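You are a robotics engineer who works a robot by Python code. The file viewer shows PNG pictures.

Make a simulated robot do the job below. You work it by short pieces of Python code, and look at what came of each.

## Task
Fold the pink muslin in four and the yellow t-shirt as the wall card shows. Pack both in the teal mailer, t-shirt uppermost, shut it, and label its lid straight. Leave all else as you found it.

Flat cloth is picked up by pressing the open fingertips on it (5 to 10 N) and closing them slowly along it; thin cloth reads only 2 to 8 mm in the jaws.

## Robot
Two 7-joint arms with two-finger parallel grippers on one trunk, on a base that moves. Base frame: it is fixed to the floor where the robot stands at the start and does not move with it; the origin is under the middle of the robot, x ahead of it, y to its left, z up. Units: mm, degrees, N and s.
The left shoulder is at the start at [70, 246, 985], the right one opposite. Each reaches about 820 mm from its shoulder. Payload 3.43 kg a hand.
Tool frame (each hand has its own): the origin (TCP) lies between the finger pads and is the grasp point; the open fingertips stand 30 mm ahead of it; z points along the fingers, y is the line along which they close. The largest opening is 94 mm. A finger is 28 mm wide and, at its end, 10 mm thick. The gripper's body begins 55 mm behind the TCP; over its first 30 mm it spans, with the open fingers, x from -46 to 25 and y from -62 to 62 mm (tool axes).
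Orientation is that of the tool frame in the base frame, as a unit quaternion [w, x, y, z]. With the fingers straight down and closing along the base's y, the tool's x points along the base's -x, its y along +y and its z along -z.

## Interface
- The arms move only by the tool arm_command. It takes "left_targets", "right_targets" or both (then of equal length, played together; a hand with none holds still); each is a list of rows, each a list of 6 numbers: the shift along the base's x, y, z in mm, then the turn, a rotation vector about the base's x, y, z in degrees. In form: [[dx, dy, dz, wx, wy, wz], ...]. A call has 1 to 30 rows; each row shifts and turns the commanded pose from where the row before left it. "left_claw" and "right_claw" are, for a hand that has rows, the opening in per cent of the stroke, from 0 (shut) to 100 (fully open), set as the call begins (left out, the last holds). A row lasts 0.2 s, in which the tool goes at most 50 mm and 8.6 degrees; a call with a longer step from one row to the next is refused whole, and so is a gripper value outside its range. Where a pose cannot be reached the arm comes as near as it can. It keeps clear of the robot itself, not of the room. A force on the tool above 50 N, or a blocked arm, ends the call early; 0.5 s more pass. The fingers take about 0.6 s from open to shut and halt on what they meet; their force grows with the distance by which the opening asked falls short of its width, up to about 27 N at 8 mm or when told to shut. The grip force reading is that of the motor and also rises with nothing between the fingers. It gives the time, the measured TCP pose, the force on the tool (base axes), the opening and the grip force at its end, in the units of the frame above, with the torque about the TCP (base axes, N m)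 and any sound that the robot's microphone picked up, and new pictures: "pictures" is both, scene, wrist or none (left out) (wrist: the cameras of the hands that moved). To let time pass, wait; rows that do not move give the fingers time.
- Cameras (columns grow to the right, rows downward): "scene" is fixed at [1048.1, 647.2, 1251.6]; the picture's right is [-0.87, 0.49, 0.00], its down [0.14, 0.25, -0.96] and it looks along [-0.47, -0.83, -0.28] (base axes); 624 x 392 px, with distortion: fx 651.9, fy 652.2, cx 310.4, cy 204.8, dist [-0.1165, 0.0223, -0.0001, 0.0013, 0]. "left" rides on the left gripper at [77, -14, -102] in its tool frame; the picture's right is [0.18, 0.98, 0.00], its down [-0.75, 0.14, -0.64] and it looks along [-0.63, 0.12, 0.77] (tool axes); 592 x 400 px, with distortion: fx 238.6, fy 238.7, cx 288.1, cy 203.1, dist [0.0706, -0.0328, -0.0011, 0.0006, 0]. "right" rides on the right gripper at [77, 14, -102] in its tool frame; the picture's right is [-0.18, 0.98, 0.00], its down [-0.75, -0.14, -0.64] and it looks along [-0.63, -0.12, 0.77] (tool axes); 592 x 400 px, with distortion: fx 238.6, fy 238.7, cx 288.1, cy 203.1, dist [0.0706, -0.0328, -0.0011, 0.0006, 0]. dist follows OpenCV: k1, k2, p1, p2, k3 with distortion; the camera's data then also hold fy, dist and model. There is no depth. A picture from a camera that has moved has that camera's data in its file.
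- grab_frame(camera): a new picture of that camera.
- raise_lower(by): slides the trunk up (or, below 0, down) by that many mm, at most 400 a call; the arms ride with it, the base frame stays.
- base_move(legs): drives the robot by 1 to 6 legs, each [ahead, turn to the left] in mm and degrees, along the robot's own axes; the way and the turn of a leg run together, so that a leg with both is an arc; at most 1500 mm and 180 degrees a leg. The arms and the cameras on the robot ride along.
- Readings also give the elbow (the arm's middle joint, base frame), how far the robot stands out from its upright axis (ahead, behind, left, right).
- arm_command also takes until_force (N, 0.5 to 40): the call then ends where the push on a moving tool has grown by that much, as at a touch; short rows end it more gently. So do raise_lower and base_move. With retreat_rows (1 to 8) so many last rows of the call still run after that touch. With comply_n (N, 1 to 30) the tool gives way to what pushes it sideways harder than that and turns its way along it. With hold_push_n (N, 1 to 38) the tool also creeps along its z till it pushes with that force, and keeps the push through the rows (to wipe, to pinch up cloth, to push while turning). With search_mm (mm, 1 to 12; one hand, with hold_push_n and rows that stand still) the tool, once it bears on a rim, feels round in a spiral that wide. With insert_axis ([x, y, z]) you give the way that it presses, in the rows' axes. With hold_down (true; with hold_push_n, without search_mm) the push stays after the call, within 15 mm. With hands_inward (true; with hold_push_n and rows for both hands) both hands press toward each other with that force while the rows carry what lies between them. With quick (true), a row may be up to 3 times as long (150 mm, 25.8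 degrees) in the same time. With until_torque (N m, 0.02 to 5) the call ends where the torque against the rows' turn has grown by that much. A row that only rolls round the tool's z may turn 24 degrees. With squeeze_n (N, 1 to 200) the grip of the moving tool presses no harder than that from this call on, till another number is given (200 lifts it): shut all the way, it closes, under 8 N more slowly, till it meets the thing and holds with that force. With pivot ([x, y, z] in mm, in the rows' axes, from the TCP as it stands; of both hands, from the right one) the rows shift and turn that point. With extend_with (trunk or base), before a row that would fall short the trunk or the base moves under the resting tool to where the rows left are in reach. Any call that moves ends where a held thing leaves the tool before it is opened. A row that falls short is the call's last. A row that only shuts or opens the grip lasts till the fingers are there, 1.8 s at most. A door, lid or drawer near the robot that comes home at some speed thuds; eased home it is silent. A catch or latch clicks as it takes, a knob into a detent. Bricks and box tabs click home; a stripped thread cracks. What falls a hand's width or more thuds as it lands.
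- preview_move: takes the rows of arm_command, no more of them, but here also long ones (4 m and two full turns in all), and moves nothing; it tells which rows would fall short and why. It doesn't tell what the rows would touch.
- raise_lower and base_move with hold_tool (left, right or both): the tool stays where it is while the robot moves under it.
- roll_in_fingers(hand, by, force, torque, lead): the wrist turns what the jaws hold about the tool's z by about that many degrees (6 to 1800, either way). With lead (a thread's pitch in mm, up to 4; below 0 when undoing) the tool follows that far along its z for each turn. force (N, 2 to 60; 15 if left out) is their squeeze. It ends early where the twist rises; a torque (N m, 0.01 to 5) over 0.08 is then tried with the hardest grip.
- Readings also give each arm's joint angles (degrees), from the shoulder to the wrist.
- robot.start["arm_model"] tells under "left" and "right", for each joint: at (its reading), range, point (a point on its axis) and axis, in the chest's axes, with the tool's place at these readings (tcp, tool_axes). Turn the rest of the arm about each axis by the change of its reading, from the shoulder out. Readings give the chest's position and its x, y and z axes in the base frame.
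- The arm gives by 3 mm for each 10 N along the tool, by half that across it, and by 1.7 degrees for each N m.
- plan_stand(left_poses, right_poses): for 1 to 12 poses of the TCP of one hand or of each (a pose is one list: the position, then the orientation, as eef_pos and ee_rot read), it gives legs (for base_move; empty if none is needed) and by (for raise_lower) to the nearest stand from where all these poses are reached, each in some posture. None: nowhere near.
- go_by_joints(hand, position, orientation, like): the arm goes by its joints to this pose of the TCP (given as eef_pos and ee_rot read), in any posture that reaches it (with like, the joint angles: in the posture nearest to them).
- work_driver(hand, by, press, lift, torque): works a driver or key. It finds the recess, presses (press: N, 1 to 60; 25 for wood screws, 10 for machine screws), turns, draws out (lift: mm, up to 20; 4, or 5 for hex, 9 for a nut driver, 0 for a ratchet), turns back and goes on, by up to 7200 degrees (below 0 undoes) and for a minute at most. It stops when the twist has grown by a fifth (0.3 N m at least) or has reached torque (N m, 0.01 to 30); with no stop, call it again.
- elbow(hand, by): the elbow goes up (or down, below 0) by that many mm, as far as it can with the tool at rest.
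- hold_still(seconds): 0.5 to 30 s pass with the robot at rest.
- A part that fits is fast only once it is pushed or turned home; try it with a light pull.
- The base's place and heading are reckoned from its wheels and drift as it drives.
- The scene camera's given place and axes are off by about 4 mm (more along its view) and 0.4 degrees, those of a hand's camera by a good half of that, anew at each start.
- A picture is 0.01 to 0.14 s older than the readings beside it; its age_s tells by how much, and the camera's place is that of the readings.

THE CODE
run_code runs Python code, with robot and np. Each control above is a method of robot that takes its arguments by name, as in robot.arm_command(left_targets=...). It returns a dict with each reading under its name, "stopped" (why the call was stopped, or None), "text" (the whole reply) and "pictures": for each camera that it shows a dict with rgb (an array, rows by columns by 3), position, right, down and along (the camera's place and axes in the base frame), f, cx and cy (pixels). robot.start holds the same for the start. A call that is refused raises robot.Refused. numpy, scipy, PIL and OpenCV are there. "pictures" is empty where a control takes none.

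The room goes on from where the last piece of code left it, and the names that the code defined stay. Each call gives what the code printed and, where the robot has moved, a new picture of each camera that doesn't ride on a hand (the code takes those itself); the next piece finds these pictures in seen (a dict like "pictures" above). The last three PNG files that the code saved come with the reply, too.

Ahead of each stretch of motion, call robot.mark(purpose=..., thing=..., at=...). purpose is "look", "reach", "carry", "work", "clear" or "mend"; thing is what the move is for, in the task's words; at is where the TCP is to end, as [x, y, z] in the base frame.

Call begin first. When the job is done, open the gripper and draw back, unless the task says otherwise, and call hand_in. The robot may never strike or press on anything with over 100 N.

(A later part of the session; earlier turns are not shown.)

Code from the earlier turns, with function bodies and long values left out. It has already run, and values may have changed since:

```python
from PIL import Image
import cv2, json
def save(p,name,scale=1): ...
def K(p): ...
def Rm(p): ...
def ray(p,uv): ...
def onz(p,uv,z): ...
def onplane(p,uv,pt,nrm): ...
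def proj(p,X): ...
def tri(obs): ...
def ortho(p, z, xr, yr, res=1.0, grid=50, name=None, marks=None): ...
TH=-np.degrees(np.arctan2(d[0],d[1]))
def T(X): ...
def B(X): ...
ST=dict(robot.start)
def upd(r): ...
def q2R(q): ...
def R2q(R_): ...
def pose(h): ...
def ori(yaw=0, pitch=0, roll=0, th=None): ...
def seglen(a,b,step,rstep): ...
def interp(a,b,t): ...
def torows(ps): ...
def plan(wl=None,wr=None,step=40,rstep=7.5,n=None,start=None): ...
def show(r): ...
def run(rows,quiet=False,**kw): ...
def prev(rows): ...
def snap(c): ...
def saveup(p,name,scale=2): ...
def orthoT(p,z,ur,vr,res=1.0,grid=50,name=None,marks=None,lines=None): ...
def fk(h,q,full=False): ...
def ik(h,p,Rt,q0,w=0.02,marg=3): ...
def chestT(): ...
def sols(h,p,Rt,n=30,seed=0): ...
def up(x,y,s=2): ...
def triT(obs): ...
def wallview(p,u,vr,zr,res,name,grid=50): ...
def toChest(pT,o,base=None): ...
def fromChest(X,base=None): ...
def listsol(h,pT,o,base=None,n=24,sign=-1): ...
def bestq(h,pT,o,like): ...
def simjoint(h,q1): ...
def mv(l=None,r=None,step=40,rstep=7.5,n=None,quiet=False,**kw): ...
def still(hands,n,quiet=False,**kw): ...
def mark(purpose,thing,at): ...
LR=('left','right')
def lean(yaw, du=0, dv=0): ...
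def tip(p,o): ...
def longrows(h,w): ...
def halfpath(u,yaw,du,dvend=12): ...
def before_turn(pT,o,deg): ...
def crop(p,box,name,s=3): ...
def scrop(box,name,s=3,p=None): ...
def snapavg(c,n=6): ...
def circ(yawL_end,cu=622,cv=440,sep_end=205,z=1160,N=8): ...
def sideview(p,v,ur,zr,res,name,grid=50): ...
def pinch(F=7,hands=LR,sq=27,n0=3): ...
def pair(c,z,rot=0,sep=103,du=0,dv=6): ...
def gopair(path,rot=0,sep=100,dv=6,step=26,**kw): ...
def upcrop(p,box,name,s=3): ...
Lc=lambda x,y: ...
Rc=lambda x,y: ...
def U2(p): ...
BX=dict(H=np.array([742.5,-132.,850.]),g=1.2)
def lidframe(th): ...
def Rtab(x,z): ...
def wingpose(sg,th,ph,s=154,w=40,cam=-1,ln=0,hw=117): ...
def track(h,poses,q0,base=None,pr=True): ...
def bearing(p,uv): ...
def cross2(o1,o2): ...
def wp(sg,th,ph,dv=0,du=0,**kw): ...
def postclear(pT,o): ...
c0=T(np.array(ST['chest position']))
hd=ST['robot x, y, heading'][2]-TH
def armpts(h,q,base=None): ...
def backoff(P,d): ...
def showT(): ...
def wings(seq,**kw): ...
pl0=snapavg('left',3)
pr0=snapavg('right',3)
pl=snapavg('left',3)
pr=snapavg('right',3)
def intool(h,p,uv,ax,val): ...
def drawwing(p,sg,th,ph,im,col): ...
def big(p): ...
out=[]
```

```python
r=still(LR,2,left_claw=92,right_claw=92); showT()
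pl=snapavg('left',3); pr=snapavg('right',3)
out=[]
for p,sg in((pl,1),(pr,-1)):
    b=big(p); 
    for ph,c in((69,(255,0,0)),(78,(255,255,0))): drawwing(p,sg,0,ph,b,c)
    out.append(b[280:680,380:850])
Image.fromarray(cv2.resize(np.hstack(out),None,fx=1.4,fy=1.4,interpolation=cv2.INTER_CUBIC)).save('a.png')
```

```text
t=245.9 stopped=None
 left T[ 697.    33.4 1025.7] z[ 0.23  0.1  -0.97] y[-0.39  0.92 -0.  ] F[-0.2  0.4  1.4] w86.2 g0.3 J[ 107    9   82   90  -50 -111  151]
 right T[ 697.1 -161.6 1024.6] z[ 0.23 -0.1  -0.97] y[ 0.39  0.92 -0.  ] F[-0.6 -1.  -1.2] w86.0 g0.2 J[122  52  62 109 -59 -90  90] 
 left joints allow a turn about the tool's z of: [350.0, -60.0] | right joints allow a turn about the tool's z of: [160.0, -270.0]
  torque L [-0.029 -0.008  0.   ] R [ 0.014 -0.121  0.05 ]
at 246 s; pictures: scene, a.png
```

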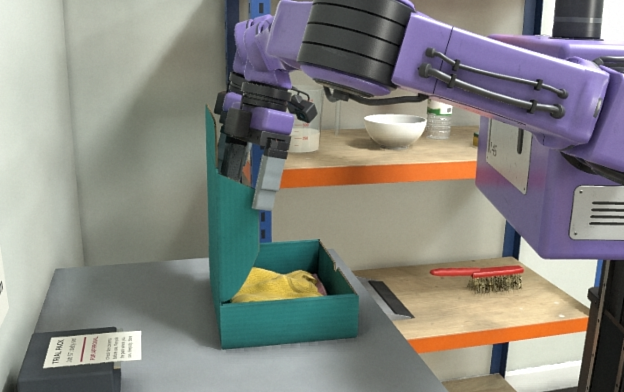

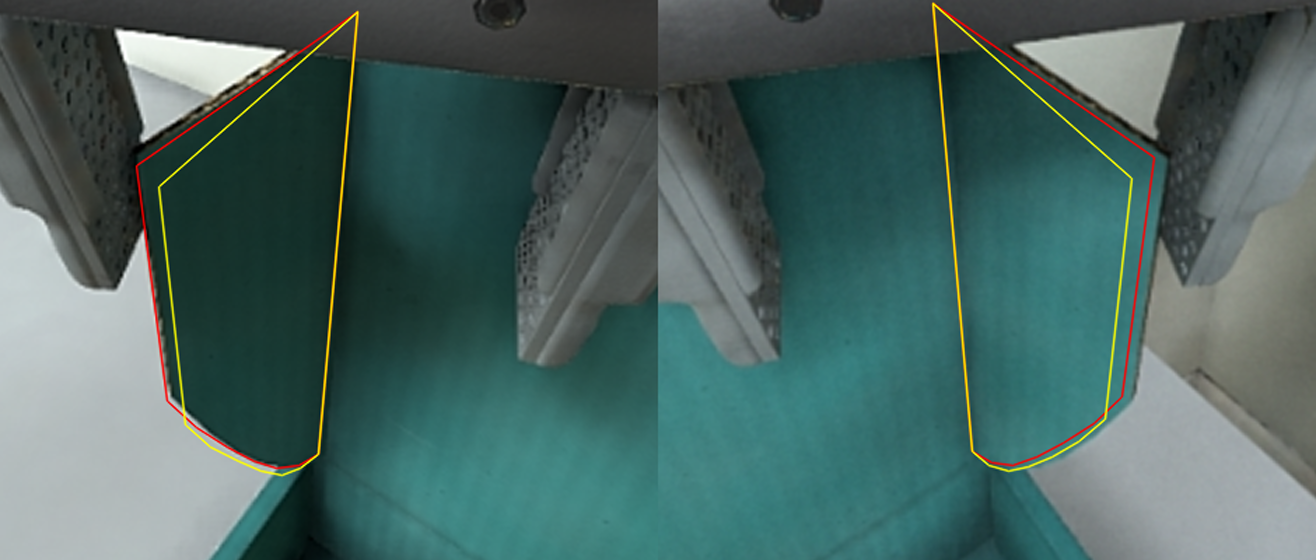

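```python
WK2=dict(s=149,w=47,cam=1,ln=1,hw=116.5)
seq=[(0,93),(12,93),(24,93),(34,93),(42,93),(48,93),(54,93)]
for du,z in((0,1151),(0,1240),(-70,1151),(-70,1200),(-110,1170)):
    base=(c0[0]+du*np.cos(np.radians(hd)),c0[1]+du*np.sin(np.radians(hd)),hd,z); print('BASE',np.round(base))
    for h,sg in(('left',1),('right',-1)):
        P=[wingpose(sg,t,p,**WK2) for t,p in seq]
        q=track(h,P[:3],ST[h+'_joint angles'],base,pr=False)[-1]; track(h,P[3:],q,base)
```

```text
BASE [ 238.  177.  -13. 1151.]
   [603.  50. 972.] [ 106    6   76  118  -73 -112  165] e0/0 elb [ 636.  338. 1226.] wr [ 494.   50. 1128.]
   [587.  50. 951.] [134 -13  61 119 -73 -83 169] e0/0 elb [ 546.  266. 1331.] wr [ 458.   50. 1090.]
   [578.  50. 935.] [140 -20  59 118 -72 -78 169] e13/3 elb [ 510.  240. 1344.] wr [ 449.   47. 1076.]
   [570.  50. 917.] [136 -20  58 117 -74 -83 169] e32/8 elb [ 524.  237. 1328.] wr [ 450.   42. 1065.]
   [ 603. -178.  972.] [114  88  61 141 -99 -71  69] e3/0 elb [ 221. -369. 1152.] wr [ 497. -179. 1128.]
   [ 587. -178.  951.] [ 120   93   46  141 -115  -59   67] e25/2 elb [ 200. -365. 1136.] wr [ 484. -193. 1088.]
   [ 578. -178.  935.] [ 128  100   31  141 -132  -50   65] e35/2 elb [ 175. -357. 1110.] wr [ 465. -201. 1048.]
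   [ 570. -178.  917.] [ 130  110   20  141 -151  -41   63] e36/2 elb [ 138. -336. 1072.] wr [ 439. -201. 1006.]
BASE [ 238.  177.  -13. 1240.]
   [603.  50. 972.] [  95    3   68  114  -88 -109  168] e0/0 elb [ 642.  324. 1253.] wr [ 494.   50. 1128.]
   [587.  50. 951.] [  50    8   89  113 -108 -152  169] e0/0 elb [ 580.  360. 1052.] wr [ 458.   50. 1090.]
   [578.  50. 935.] [  45    7   86  112 -119 -153  169] e0/0 elb [ 562.  360. 1033.] wr [ 434.   50. 1059.]
   [570.  50. 917.] [  42    6   83  108 -129 -153  169] e0/0 elb [ 548.  358. 1020.] wr [ 414.   50. 1026.]
   [ 603. -178.  972.] [  99   84   57  137 -122  -58   76] e0/0 elb [ 239. -370. 1233.] wr [ 494. -178. 1128.]
   [ 587. -178.  951.] [  94   89   52  140 -147  -50   85] e0/0 elb [ 215. -368. 1224.] wr [ 458. -178. 1090.]
   [ 578. -178.  935.] [ 140  102    0  139 -161  -47   80] e0/0 elb [ 170. -351. 1173.] wr [ 434. -178. 1059.]
   [ 570. -178.  917.] [ 137  132    3  137 -161  -40   47] e0/0 elb [  94. -264. 1079.] wr [ 414. -178. 1026.]
BASE [ 170.  192.  -13. 1151.]
   [603.  50. 972.] [ 100    9   78  107  -80 -110  152] e0/0 elb [ 576.  368. 1198.] wr [ 494.   50. 1128.]
   [587.  50. 951.] [ 101    5   73  110  -86 -113  162] e0/0 elb [ 572.  347. 1198.] wr [ 458.   50. 1090.]
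   [578.  50. 935.] [120  -9  58 111 -84 -94 169] e0/0 elb [ 523.  290. 1277.] wr [ 434.   50. 1059.]
   [570.  50. 917.] [128 -20  52 109 -82 -84 169] e13/4 elb [ 479.  250. 1300.] wr [ 429.   43. 1040.]
   [ 603. -178.  972.] [106  77  69 127 -97 -66  66] e0/0 elb [ 210. -353. 1166.] wr [ 494. -178. 1128.]
   [ 587. -178.  951.] [ 101   83   66  133 -116  -57   71] e0/0 elb [ 179. -354. 1152.] wr [ 458. -178. 1090.]
   [ 578. -178.  935.] [  98   87   63  136 -133  -50   77] e0/0 elb [ 161. -353. 1144.] wr [ 434. -178. 1059.]
   [ 570. -178.  917.] [  93   88   60  137 -154  -44   88] e0/0 elb [ 150. -352. 1138.] wr [ 414. -178. 1026.]
BASE [ 170.  192.  -13. 1200.]
   [603.  50. 972.] [  95    8   74  106  -87 -107  153] e0/0 elb [ 578.  362. 1220.] wr [ 494.   50. 1128.]
   [587.  50. 951.] [  95    3   68  108  -93 -111  163] e0/0 elb [ 574.  339. 1215.] wr [ 458.   50. 1090.]
   [578.  50. 935.] [  81    4   73  108 -101 -128  169] e0/0 elb [ 570.  345. 1144.] wr [ 434.   50. 1059.]
   [570.  50. 917.] [  65    5   78  106 -113 -141  169] e0/0 elb [ 547.  355. 1072.] wr [ 414.   50. 1026.]
   [ 603. -178.  972.] [ 100   75   66  126 -107  -60   69] e0/0 elb [ 218. -352. 1205.] wr [ 494. -178. 1128.]
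   [ 587. -178.  951.] [  94   81   64  130 -128  -51   76] e0/0 elb [ 191. -354. 1193.] wr [ 458. -178. 1090.]
   [ 578. -178.  935.] [  89   83   63  132 -147  -46   86] e0/0 elb [ 178. -354. 1186.] wr [ 434. -178. 1059.]
   [ 570. -178.  917.] [   4   80  144  132 -161  -44   83] e1/0 elb [ 146. -345. 1136.] wr [ 416. -178. 1028.]
BASE [ 131.  201.  -13. 1170.]
   [603.  50. 972.] [  97    9   77  100  -86 -105  144] e0/0 elb [ 540.  375. 1199.] wr [ 494.   50. 1128.]
   [587.  50. 951.] [  97    5   72  103  -93 -108  154] e0/0 elb [ 537.  359. 1195.] wr [ 458.   50. 1090.]
   [578.  50. 935.] [  96    2   68  104  -97 -112  162] e0/0 elb [ 533.  343. 1189.] wr [ 434.   50. 1059.]
   [570.  50. 917.] [  91    0   66  104 -101 -120  169] e0/0 elb [ 530.  334. 1163.] wr [ 414.   50. 1026.]
   [ 603. -178.  972.] [100  70  72 118 -98 -62  64] e0/0 elb [ 204. -338. 1183.] wr [ 494. -178. 1128.]
   [ 587. -178.  951.] [  95   76   70  124 -117  -53   70] e0/0 elb [ 176. -343. 1169.] wr [ 458. -178. 1090.]
   [ 578. -178.  935.] [  90   79   69  127 -135  -46   78] e0/0 elb [ 161. -344. 1160.] wr [ 434. -178. 1059.]
   [ 570. -178.  917.] [  84   80   69  128 -156  -42   90] e0/0 elb [ 151. -345. 1152.] wr [ 414. -178. 1026.]
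at 246 s; pictures: none, as the robot has not moved
```

```python
ps=snapavg('scene',3)
for n,uv in[('bottle base',(440,138)),('bowl base',(395,147)),('beam top a',(290,167)),('beam top b',(470,158))]:
    print(n,T(onz(ps,uv,935)).round())
scrop((330,0,624,392),'s.png',2.5,ps)
```

```text
bottle base [  96. -667.  935.]
bowl base [ 257. -578.  935.]
beam top a [ 553. -424.  935.]
beam top b [ 133. -420.  935.]
at 246 s; pictures: s.png
```

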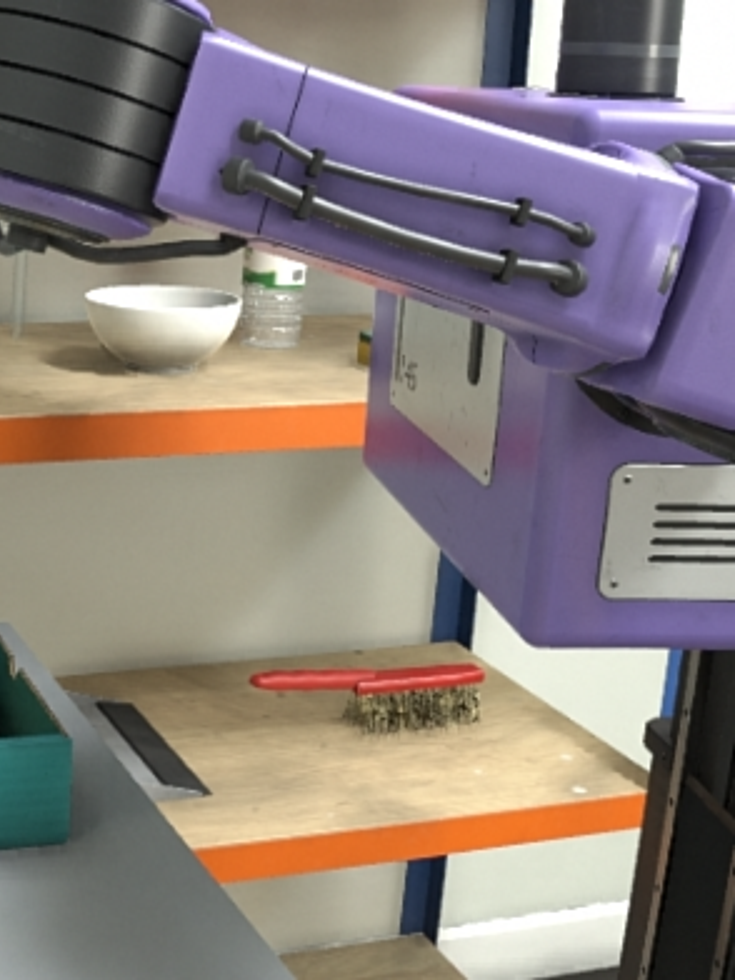

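```python
mark('work','teal mailer: hold the wings in and lower the lid',wingpose(1,48,93,**WK2)[0])
r=still(LR,1,left_claw=34,right_claw=34,quiet=True)
r=upd(robot.base_move(legs=[[-100,0]],hold_tool='both')); show(r)
print(T(np.array(ST['chest position'])),ST['robot x, y, heading'][2]-TH)
pl=snapavg('left',3); pr=snapavg('right',3)
out=[]
for p,sg in((pl,1),(pr,-1)):
    b=big(p); drawwing(p,sg,0,99,b,(255,0,0)); out.append(b[280:760,380:850])
Image.fromarray(cv2.resize(np.hstack(out),None,fx=1.4,fy=1.4,interpolation=cv2.INTER_CUBIC)).save('a.png')
```

```text
t=249.5 stopped=None
 left T[ 697.4   34.5 1026.5] z[ 0.23  0.1  -0.97] y[-0.39  0.92  0.  ] F[-0.4  0.8  2.9] w32.5 g0.3 J[ 101    0   84   62  -55 -112  134]
 right T[ 697.4 -161.  1025.8] z[ 0.23 -0.1  -0.97] y[ 0.39  0.92 -0.  ] F[-2.4 -1.1  1.2] w32.1 g0.5 J[112  38  67  82 -56 -89  77] 
[ 141.   199.8 1151.2] -13.163047094396557
at 250 s; pictures: scene, a.png
```

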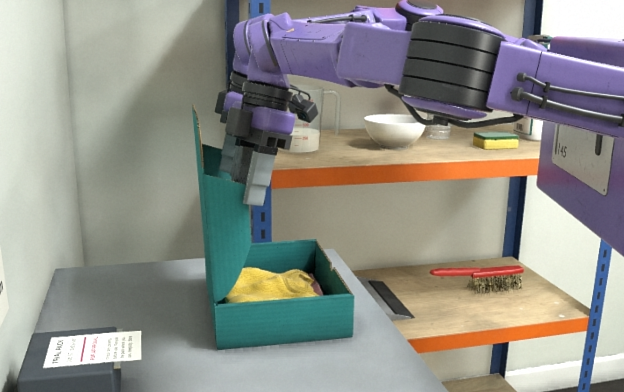

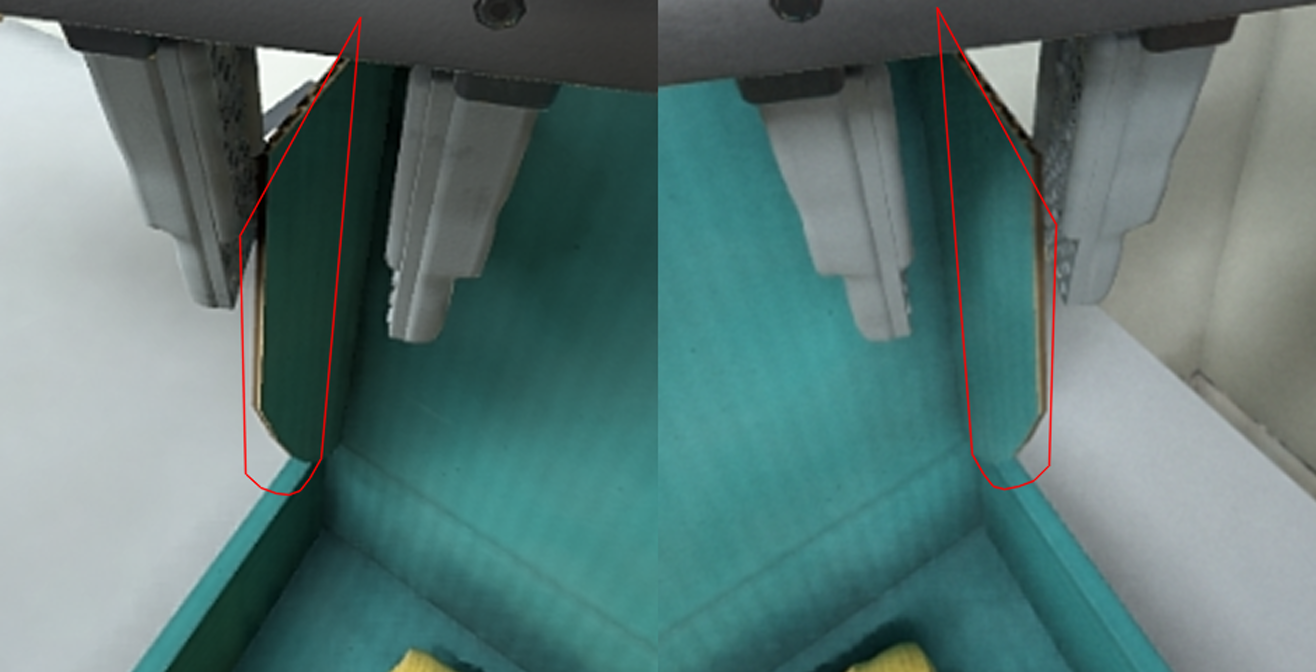

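```python
print('L tip in tool',intool('left',pl,up(569.3,388.6),1,14.5),intool('left',pl,up(569.3,388.6),1,-14.5))
print('R tip in tool',intool('right',pr,up(650,390.7),1,14.5),intool('right',pr,up(650,390.7),1,-14.5))
saveup(pl,'l.png'); saveup(pr,'r.png')
a=orthoT(pl,849,(620,790),(-30,100),0.25,10); b=orthoT(pr,849,(620,790),(-230,-100),0.25,10)
Image.fromarray(np.hstack([a,b])).save('a.png')
```

```text
L tip in tool [-16.2  14.5  11.2] [  76.7  -14.5 -102.6]
R tip in tool [  78.5   14.5 -102.6] [ -8.  -14.5   4.4]
at 250 s; pictures: l.png, r.png, a.png
```

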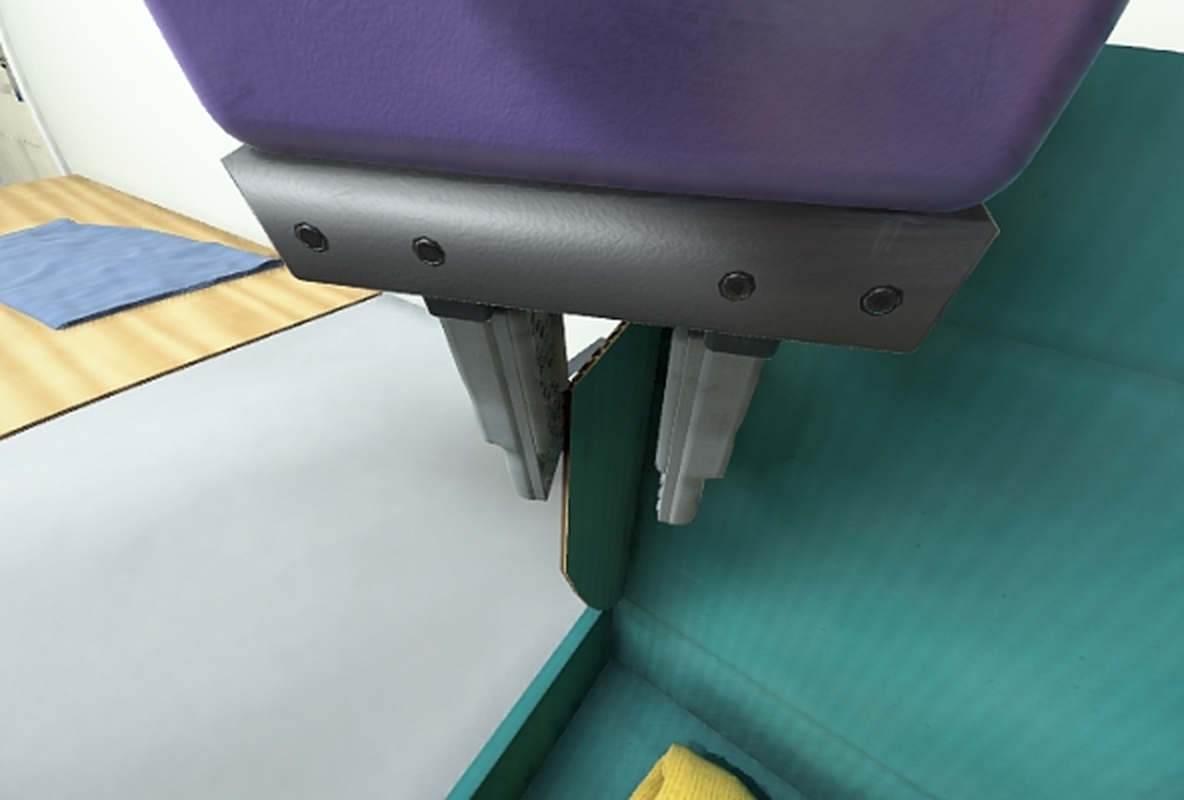

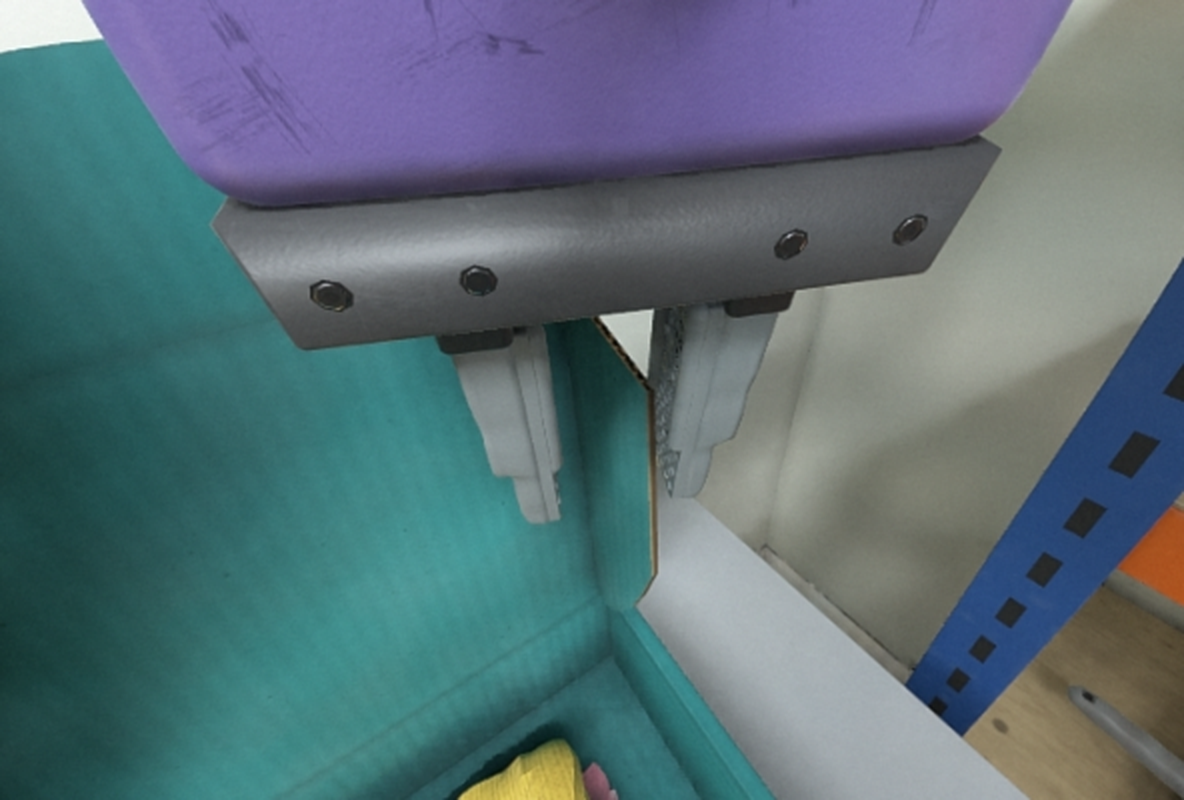

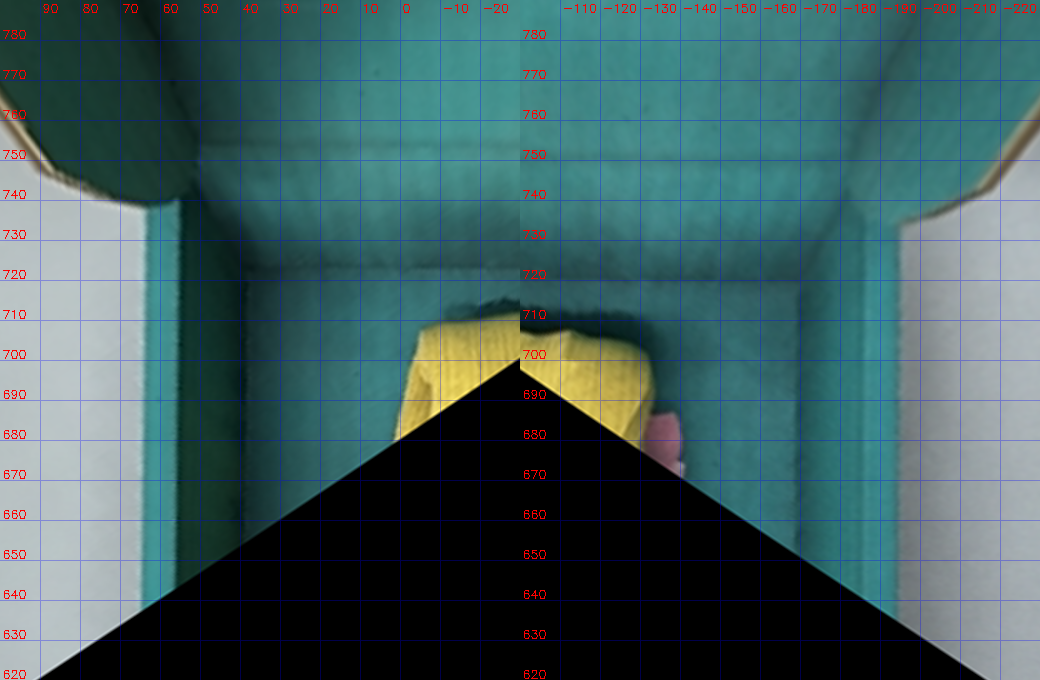

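```python
from scipy.optimize import least_squares
def wingpt(sg,th,ph,w,s,H=None):
    es,ev,en=lidframe(th); a=np.radians(ph); return (BX['H'] if H is None else H)+sg*116.5*ev+w*(sg*np.cos(a)*ev+np.sin(a)*en)+s*es
BX['H']=np.array([753.,-65.2,850.])
def res(x):
    th,pl_,pr_=x; o=[]
    for p,sg,ph,obs in((pl,1,pl_,[((569,389),168.5),((564,573),85)]),(pr,-1,pr_,[((651,391),168.5),((655,575),85)])):
        for uv,s in obs: o+=list(proj(p,B(wingpt(sg,th,ph,58,s))[None])[0]-np.array(up(*uv)))
    return o
s=least_squares(res,[-4,100,100]); print(s.x,np.round(s.fun,1))
th0=s.x[0]
for h,sg,ph in(('left',1,s.x[1]),('right',-1,s.x[2])):
    P,o=pose(h); M=o.as_matrix()
    print(h,[(M.T@(B(wingpt(sg,th0,ph,58,ss))-P)).round(1) for ss in(168.5,150)])
```

```text
[-2.87170803 89.58647272 91.74447345] [ 0.6 -3.8  1.4  0.   1.4  1.   0.9  3.8]
left [array([-10.6,  13.5,   8.2]), array([-5.2, 13.8, 25.9])]
right [array([-11.5, -15. ,   7.8]), array([ -6. , -15.3,  25.5])]
at 250 s; pictures: none, as the robot has not moved
```

```python
WK=dict(s=118,w=52,cam=1,ln=2,hw=116.5)
PL=wingpose(1,-2.5,96,**WK); PR=wingpose(-1,-2.5,96,**WK)
r=mv(l=[PL],r=[PR],step=12,rstep=4.5,left_claw=19,right_claw=19); showT()
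pl=snapavg('left',3); pr=snapavg('right',3)
out=[]
for p,sg in((pl,1),(pr,-1)):
    b=big(p); drawwing(p,sg,-2.5,90,b,(255,0,0)); out.append(b[280:760,380:850])
Image.fromarray(cv2.resize(np.hstack(out),None,fx=1.4,fy=1.4,interpolation=cv2.INTER_CUBIC)).save('a.png')
```

```text
t=251.3 stopped=None
 left T[707.   45.5 999.7] z[-0.01 -0.   -1.  ] y[-0.1   0.99  0.  ] F[-1.2 -1.1  0.8] w17.5 g0.0 J[  95    2   89   54  -48 -113  108]
 right T[ 706.9 -175.9  999.8] z[-0.01 -0.   -1.  ] y[ 0.1   0.99 -0.  ] F[-0.9  0.6  0. ] w18.2 g0.2 J[ 105   30   69   61  -40 -103   52] 
 left joints allow a turn about the tool's z of: [300.0, -90.0] | right joints allow a turn about the tool's z of: [160.0, -240.0]
  torque L [ 0.123 -0.173  0.01 ] R [-0.089 -0.088  0.01 ]
at 251 s; pictures: scene, a.png
```

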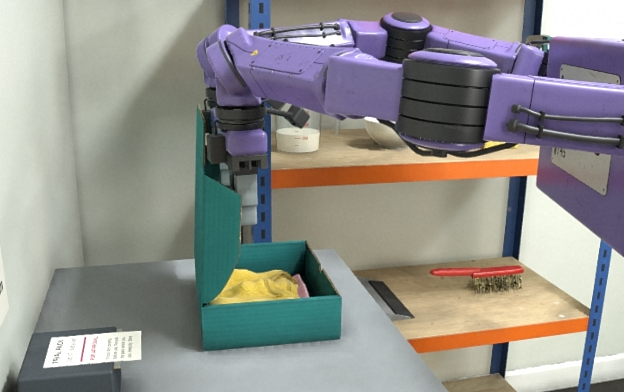

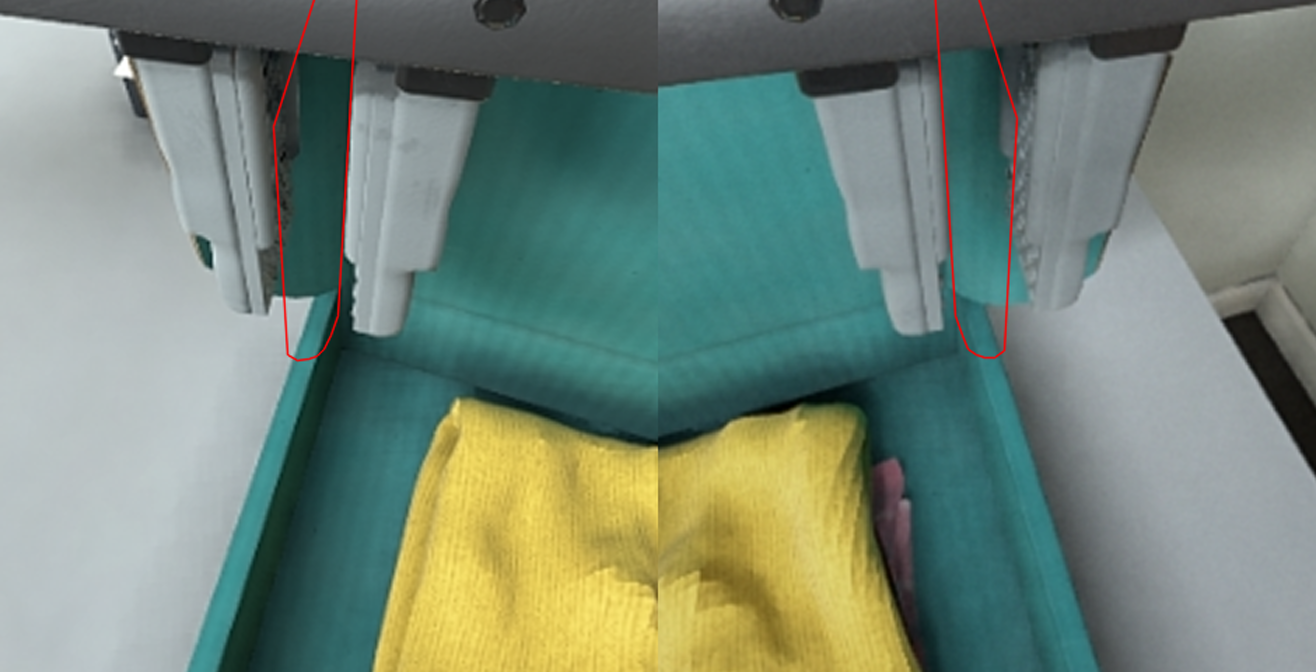

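```python
pl=snapavg('left',6); pr=snapavg('right',6); ps=snapavg('scene',6)
saveup(pl,'l.png'); saveup(pr,'r.png')
a=orthoT(pl,849,(620,820),(-60,130),0.3,10); b=orthoT(pr,849,(620,820),(-260,-70),0.3,10)
Image.fromarray(np.hstack([a,b])).save('a.png')
```

```text
at 251 s; pictures: l.png, r.png, a.png
```

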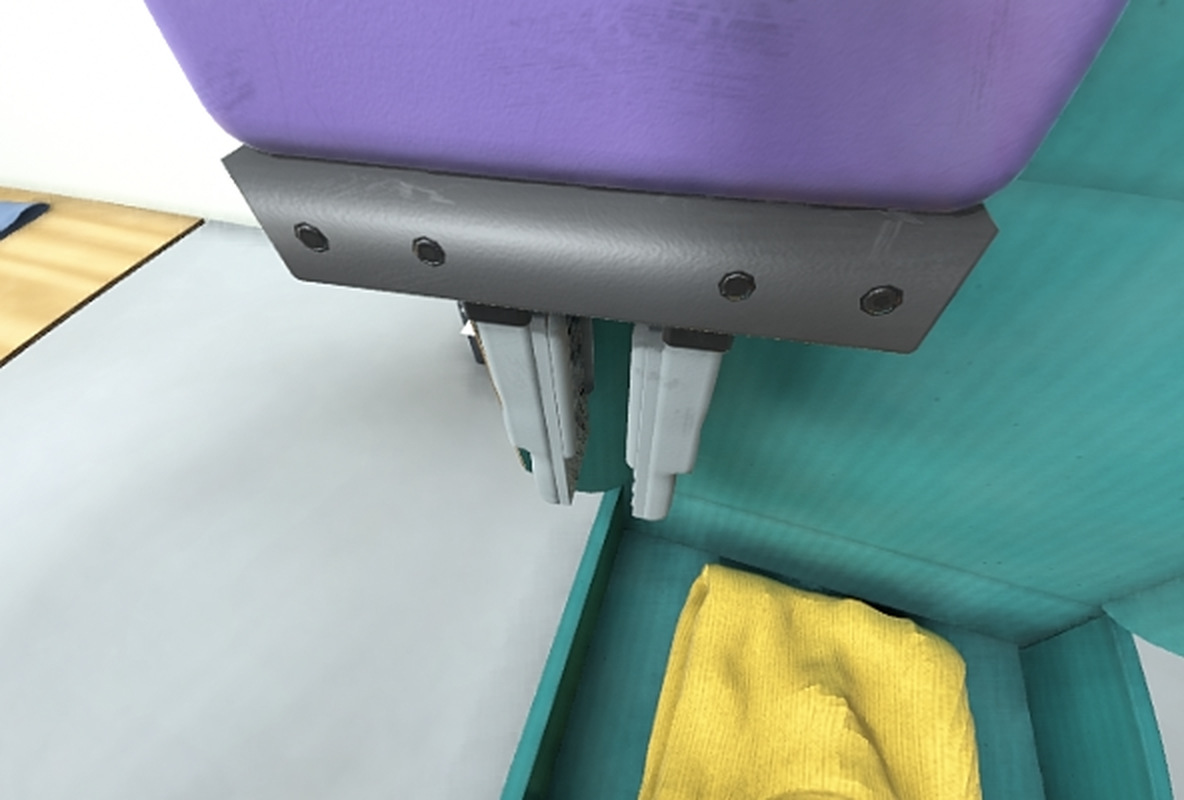

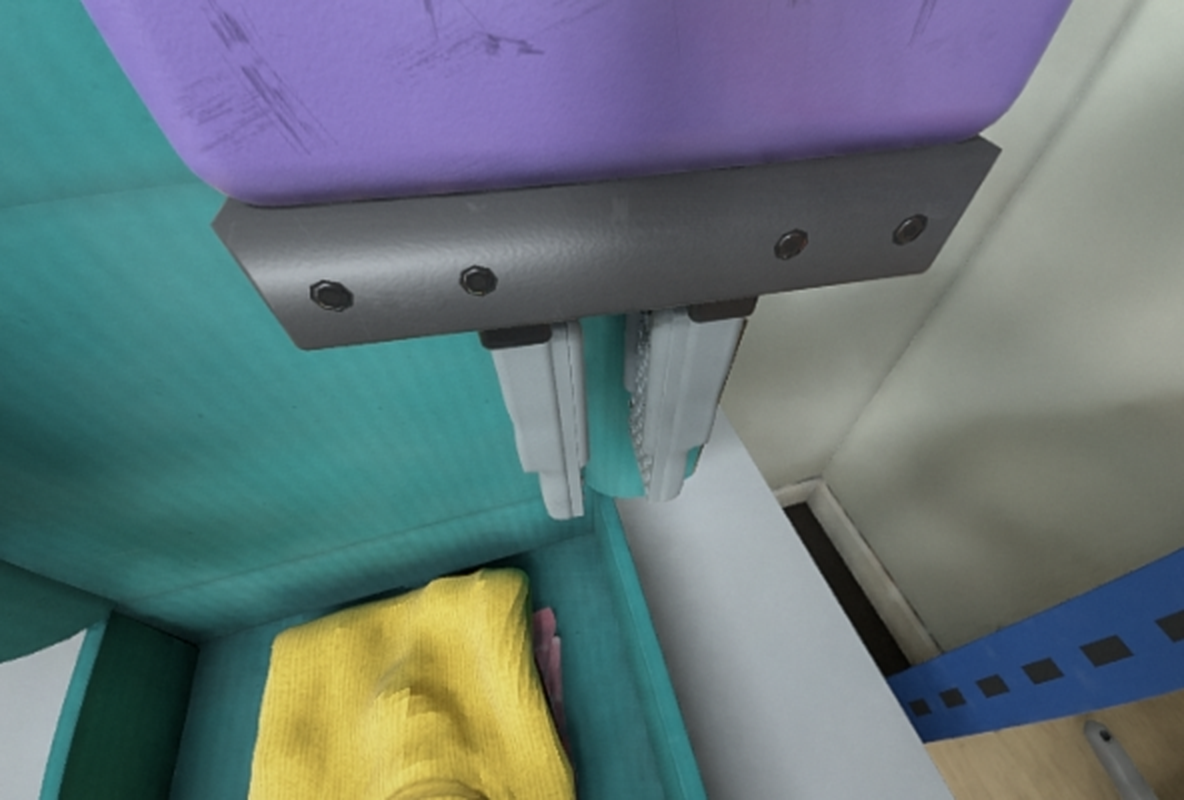

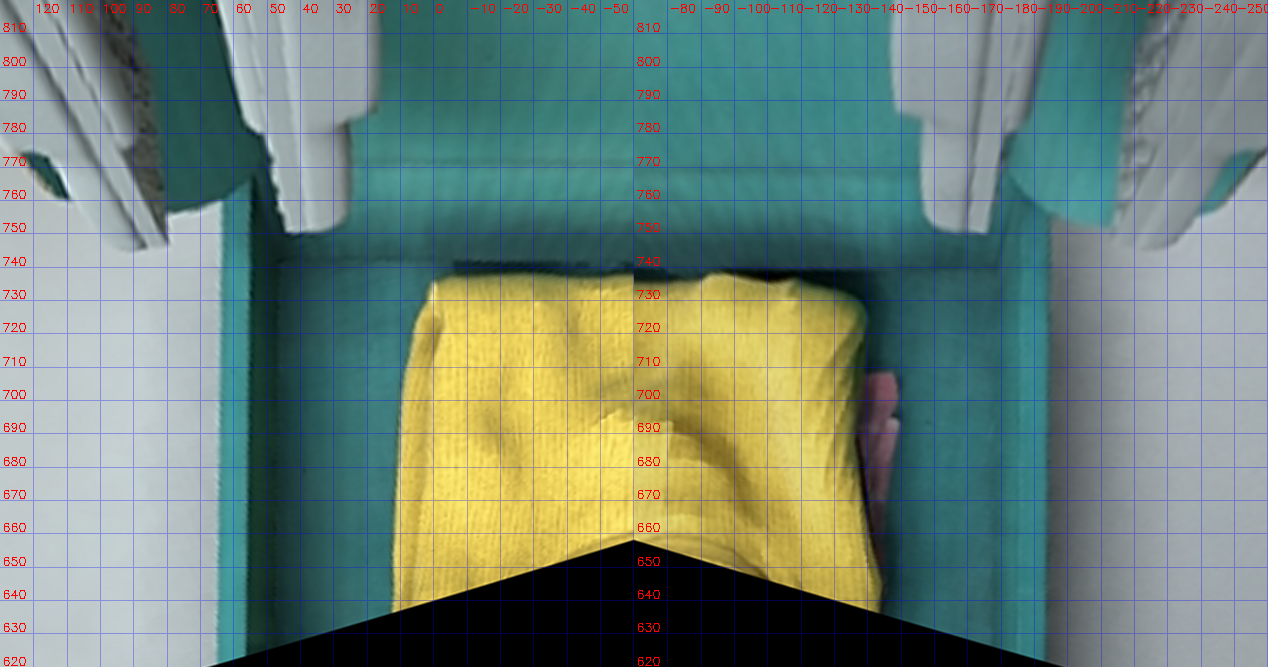

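```python
BX['H']=np.array([771.,-65.,850.])
def res(x):
    th,pl_,pr_=x; o=[]
    for p,sg,ph,obs in((pl,1,pl_,[((526,471),85)]),(pr,-1,pr_,[((694,476),85)])):
        for uv,s in obs: o+=list(proj(p,B(wingpt(sg,th,ph,58,s))[None])[0]-np.array(up(*uv)))
    es,ev,en=lidframe(th)
    for p,uv in((pl,(1100,190)),(pr,(100,195))):
        X=T(onplane(p,up(*uv),B(BX['H']+1.5*en),B(en)-B(np.zeros(3)))); o.append((X-BX['H'])@es-197.5)
    return o
s=least_squares(res,[0,50,50]); print(s.x,np.round(s.fun,1))
th0=s.x[0]; ims=[]
for h,sg,ph,p in(('left',1,s.x[1],pl),('right',-1,s.x[2],pr)):
    P,o=pose(h); M=o.as_matrix()
    print(h,[(M.T@(B(wingpt(sg,th0,ph,58,ss))-P)).round(1) for ss in(168.5,120)])
    b=big(p); drawwing(p,sg,th0,ph,b,(255,0,0)); ims.append(b[280:600,420:800])
Image.fromarray(cv2.resize(np.hstack(ims),None,fx=1.6,fy=1.6,interpolation=cv2.INTER_CUBIC)).save('a.png')
im=cv2.resize(np.asarray(ps['rgb']).astype(np.uint8),None,fx=4,fy=4,interpolation=cv2.INTER_CUBIC)
es,ev,en=lidframe(th0)
for X in ([wingpt(1,th0,s.x[1],w,ss) for w,ss in[(0,2),(10,4),(20,12),(30,27),(40,45),(50,65),(58,85),(58,168.5),(0,191),(0,2)]],[BX['H']+a*ev+b*es for a,b in[(109,197),(109,257),(-109,257),(-109,197)]],[BX['H']+[a,b,c] for a,b,c in[(0,129,-70),(0,129,0),(-204,129,0),(-204,129,-70),(0,129,-70)]]):
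    uv=proj(ps,B(np.array(X)))*4+1.5; cv2.polylines(im,[uv.round().astype(np.int32)],False,(255,0,0),1,cv2.LINE_AA)
Image.fromarray(im[360:1440,680:1440]).save('s.png')
```

```text
[ 4.07454553 55.38630565 55.62238753] [ 1.9 -1.6  2.3  1.5  2.9  0.6]
left [array([ -8.2,  38.3, -15.1]), array([-12.3,  37.9,  33.3])]
right [array([ -8.1, -37.8, -14.8]), array([-11.9, -37.3,  33.5])]
at 251 s; pictures: a.png, s.png
```

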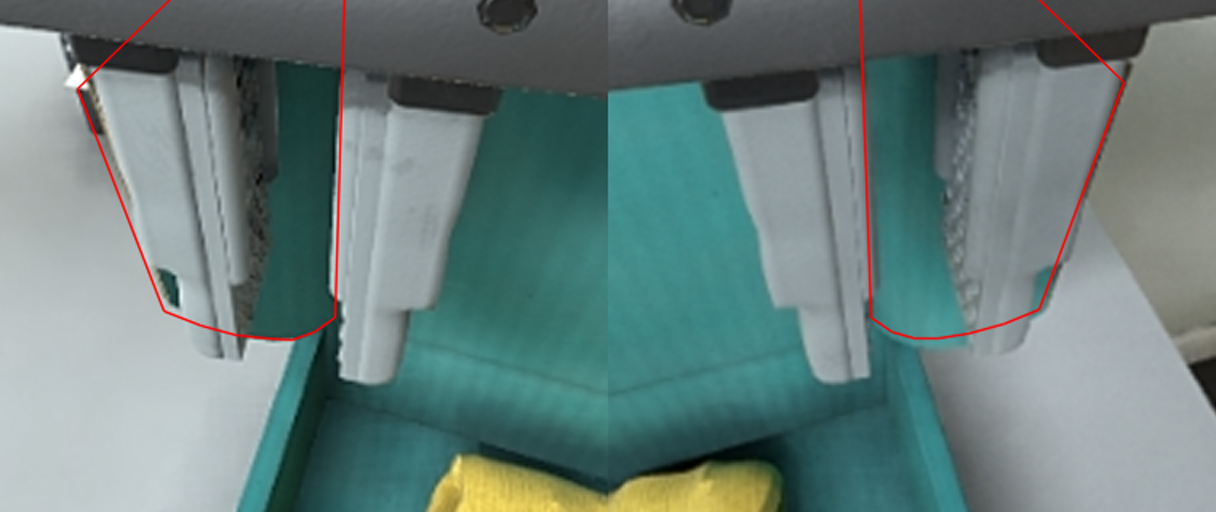

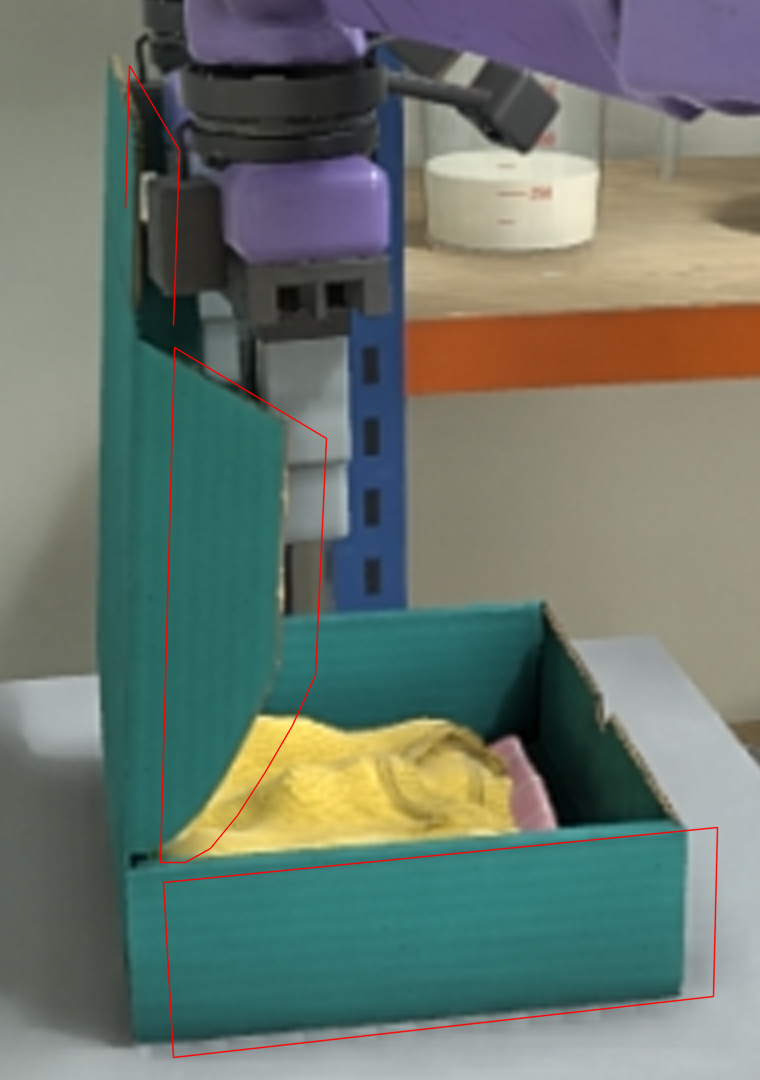

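```python
WK=dict(s=130,w=45,cam=1,ln=3,hw=116.5)
def WP(sg,th,ph,**k): return wingpose(sg,th,ph,**{**WK,**k})
mark('mend','teal mailer: side wings slipped out, pinch them again',WP(1,3,55)[0])
W=[[WP(sg,3,92,w=77,s=126,ln=0),WP(sg,3,74,w=80,s=128,ln=2),WP(sg,3,55,w=79)] for sg in(1,-1)]
print([round(postclear(*p)) for p in W[1]])
rows=plan([(B(p),o) for p,o in W[0]],[(B(p),o) for p,o in W[1]],step=20); rr=prev(rows)
if 'every row' in rr['text']:
    r=run(rows,left_claw=25,right_claw=25)
    pl=snapavg('left',3); pr=snapavg('right',3); out=[]
    for p,sg in((pl,1),(pr,-1)):
        b=big(p); drawwing(p,sg,3,55,b,(255,0,0)); out.append(b[280:680,400:830])
    Image.fromarray(cv2.resize(np.hstack(out),None,fx=1.5,fy=1.5,interpolation=cv2.INTER_CUBIC)).save('a.png')
```

```text
[127, 98, 45]
every row is in reach
t=253.4 stopped=None
 left T[ 697.2   97.8 1006.2] z[ 0.1  -0.03 -0.99] y[0.57 0.82 0.03] F[-0.8 -0.   0.6] w23.5 g0.1 J[  91   17   96   78  -58 -114   76]
 right T[ 697.  -228.6 1006.3] z[ 0.1   0.03 -0.99] y[-0.57  0.82 -0.03] F[-0.2  0.6 -0.7] w23.1 g0.1 J[ 102   40   78   66  -48 -101    8] 
 left joints allow a turn about the tool's z of: [270.0, -150.0] | right joints allow a turn about the tool's z of: [210.0, -190.0]
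at 253 s; pictures: scene, a.png
```

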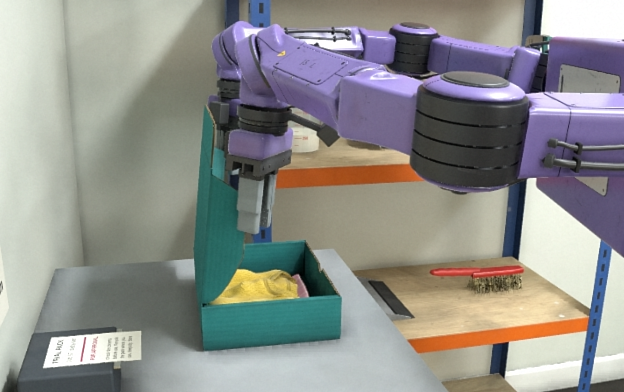

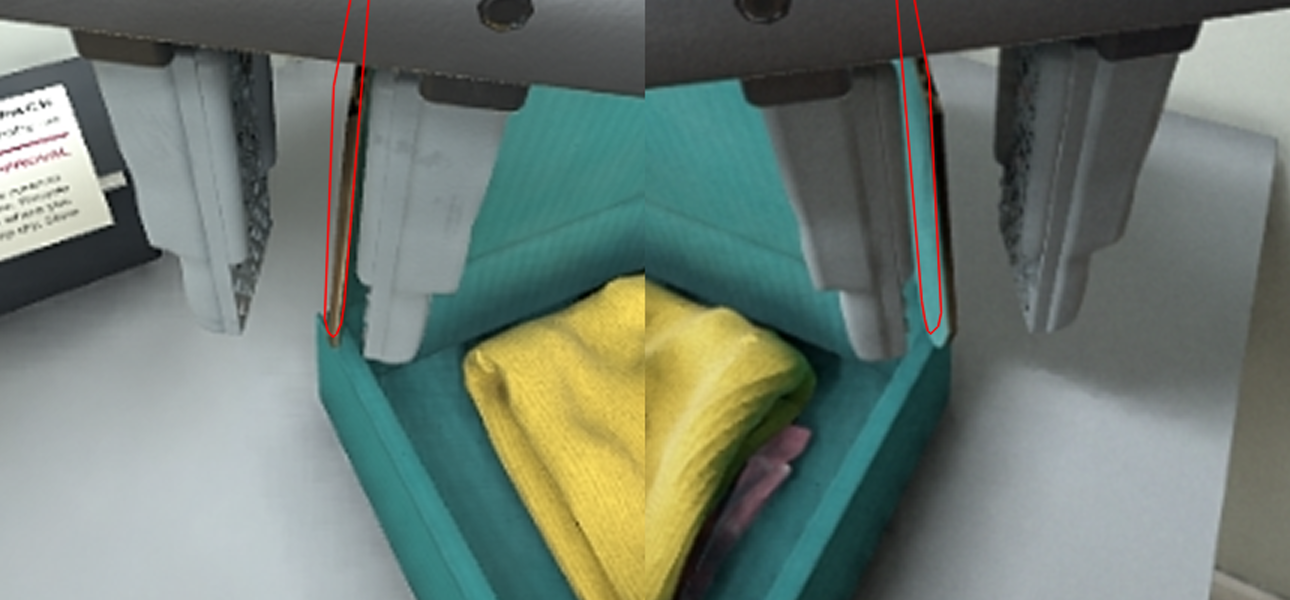

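```python
BX['H']=np.array([771.,-65.5,850.]); WK['w']=44
r=mv(l=[WP(1,3,56)],r=[WP(-1,3,55)],step=14,quiet=True)
r=still(LR,2,left_claw=1,right_claw=1); showT()
pl=snapavg('left',3); pr=snapavg('right',3); out=[]
for p,sg in((pl,1),(pr,-1)):
    b=big(p); drawwing(p,sg,3,55.5,b,(255,0,0)); out.append(b[280:680,400:830])
Image.fromarray(cv2.resize(np.hstack(out),None,fx=1.5,fy=1.5,interpolation=cv2.INTER_CUBIC)).save('a.png')
seq=[(3+k*0.8,56+k*6.33) for k in range(1,7)]+[(t,94) for t in np.arange(13,56,5.25)]
print(seq)
P=[[WP(sg,t,p) for t,p in seq] for sg in(1,-1)]
rows={h+'_targets':torows([pose(h)]+[(B(p),o) for p,o in P[i]]) for i,h in enumerate(LR)}
rr=prev(rows)
for i,h in enumerate(LR): track(h,P[i][2::2],ST[h+'_joint angles'])
```

```text
t=255.4 stopped=None
 left T[ 724.4   76.  1008.2] z[ 0.1  -0.02 -0.99] y[0.56 0.82 0.04] F[-0.2 -1.9  1.3] w6.6 g26.6 J[  90   10   98   65  -60 -115   71]
 right T[ 725.6 -206.7 1007.3] z[ 0.1   0.03 -0.99] y[-0.58  0.82 -0.04] F[-0.7  3.  -1. ] w6.6 g27.1 J[ 101   33   78   57  -48 -101    6] 
 left joints allow a turn about the tool's z of: [250.0, -140.0] | right joints allow a turn about the tool's z of: [200.0, -190.0]
  torque L [ 0.051 -0.069 -0.05 ] R [-0.261 -0.179  0.09 ]
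[(3.8, 62.33), (4.6, 68.66), (5.4, 74.99000000000001), (6.2, 81.32), (7.0, 87.65), (7.800000000000001, 93.98), (np.float64(13.0), 94), (np.float64(18.25), 94), (np.float64(23.5), 94), (np.float64(28.75), 94), (np.float64(34.0), 94), (np.float64(39.25), 94), (np.float64(44.5), 94), (np.float64(49.75), 94), (np.float64(55.0), 94)]
every row is in reach
   [ 712.   63. 1005.] [  92    9   94   67  -61 -112   93] e0/0 elb [ 552.  373. 1165.] wr [ 685.   65. 1193.]
   [ 706.   53. 1003.] [  94    7   91   68  -61 -110  106] e0/0 elb [ 550.  365. 1171.] wr [ 673.   53. 1190.]
   [691.  48. 996.] [  95    9   88   76  -67 -106  118] e0/0 elb [ 552.  372. 1174.] wr [ 638.   47. 1178.]
   [666.  48. 979.] [  95   11   84   88  -79 -104  129] e0/0 elb [ 553.  381. 1174.] wr [ 581.   47. 1149.]
   [644.  48. 957.] [  95   10   78   96  -89 -105  141] e0/0 elb [ 552.  376. 1171.] wr [ 530.   47. 1109.]
   [626.  48. 932.] [  94    6   72  101  -99 -109  154] e0/0 elb [ 550.  360. 1164.] wr [ 486.   47. 1061.]
   [614.  48. 905.] [  92    1   65  101 -106 -116  166] e0/0 elb [ 544.  337. 1148.] wr [ 453.   47. 1005.]
   [ 712. -194. 1005.] [104  37  74  68 -50 -95  29] e0/0 elb [ 355. -260. 1202.] wr [ 685. -196. 1193.]
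   [ 706. -184. 1003.] [106  39  72  73 -52 -91  44] e0/0 elb [ 348. -265. 1208.] wr [ 673. -184. 1190.]
   [ 691. -179.  996.] [107  45  71  85 -61 -83  53] e0/0 elb [ 322. -287. 1206.] wr [ 638. -178. 1178.]
   [ 666. -179.  979.] [106  56  70 101 -78 -70  58] e0/0 elb [ 278. -316. 1191.] wr [ 581. -178. 1149.]
   [ 644. -179.  957.] [102  65  70 113 -99 -59  65] e0/0 elb [ 239. -334. 1171.] wr [ 530. -178. 1109.]
   [ 626. -179.  932.] [  94   72   69  120 -125  -48   75] e0/0 elb [ 207. -342. 1150.] wr [ 486. -178. 1061.]
   [ 614. -179.  905.] [  83   75   71  122 -158  -41   95] e0/0 elb [ 188. -344. 1129.] wr [ 453. -178. 1005.]
at 255 s; pictures: scene, a.png
```

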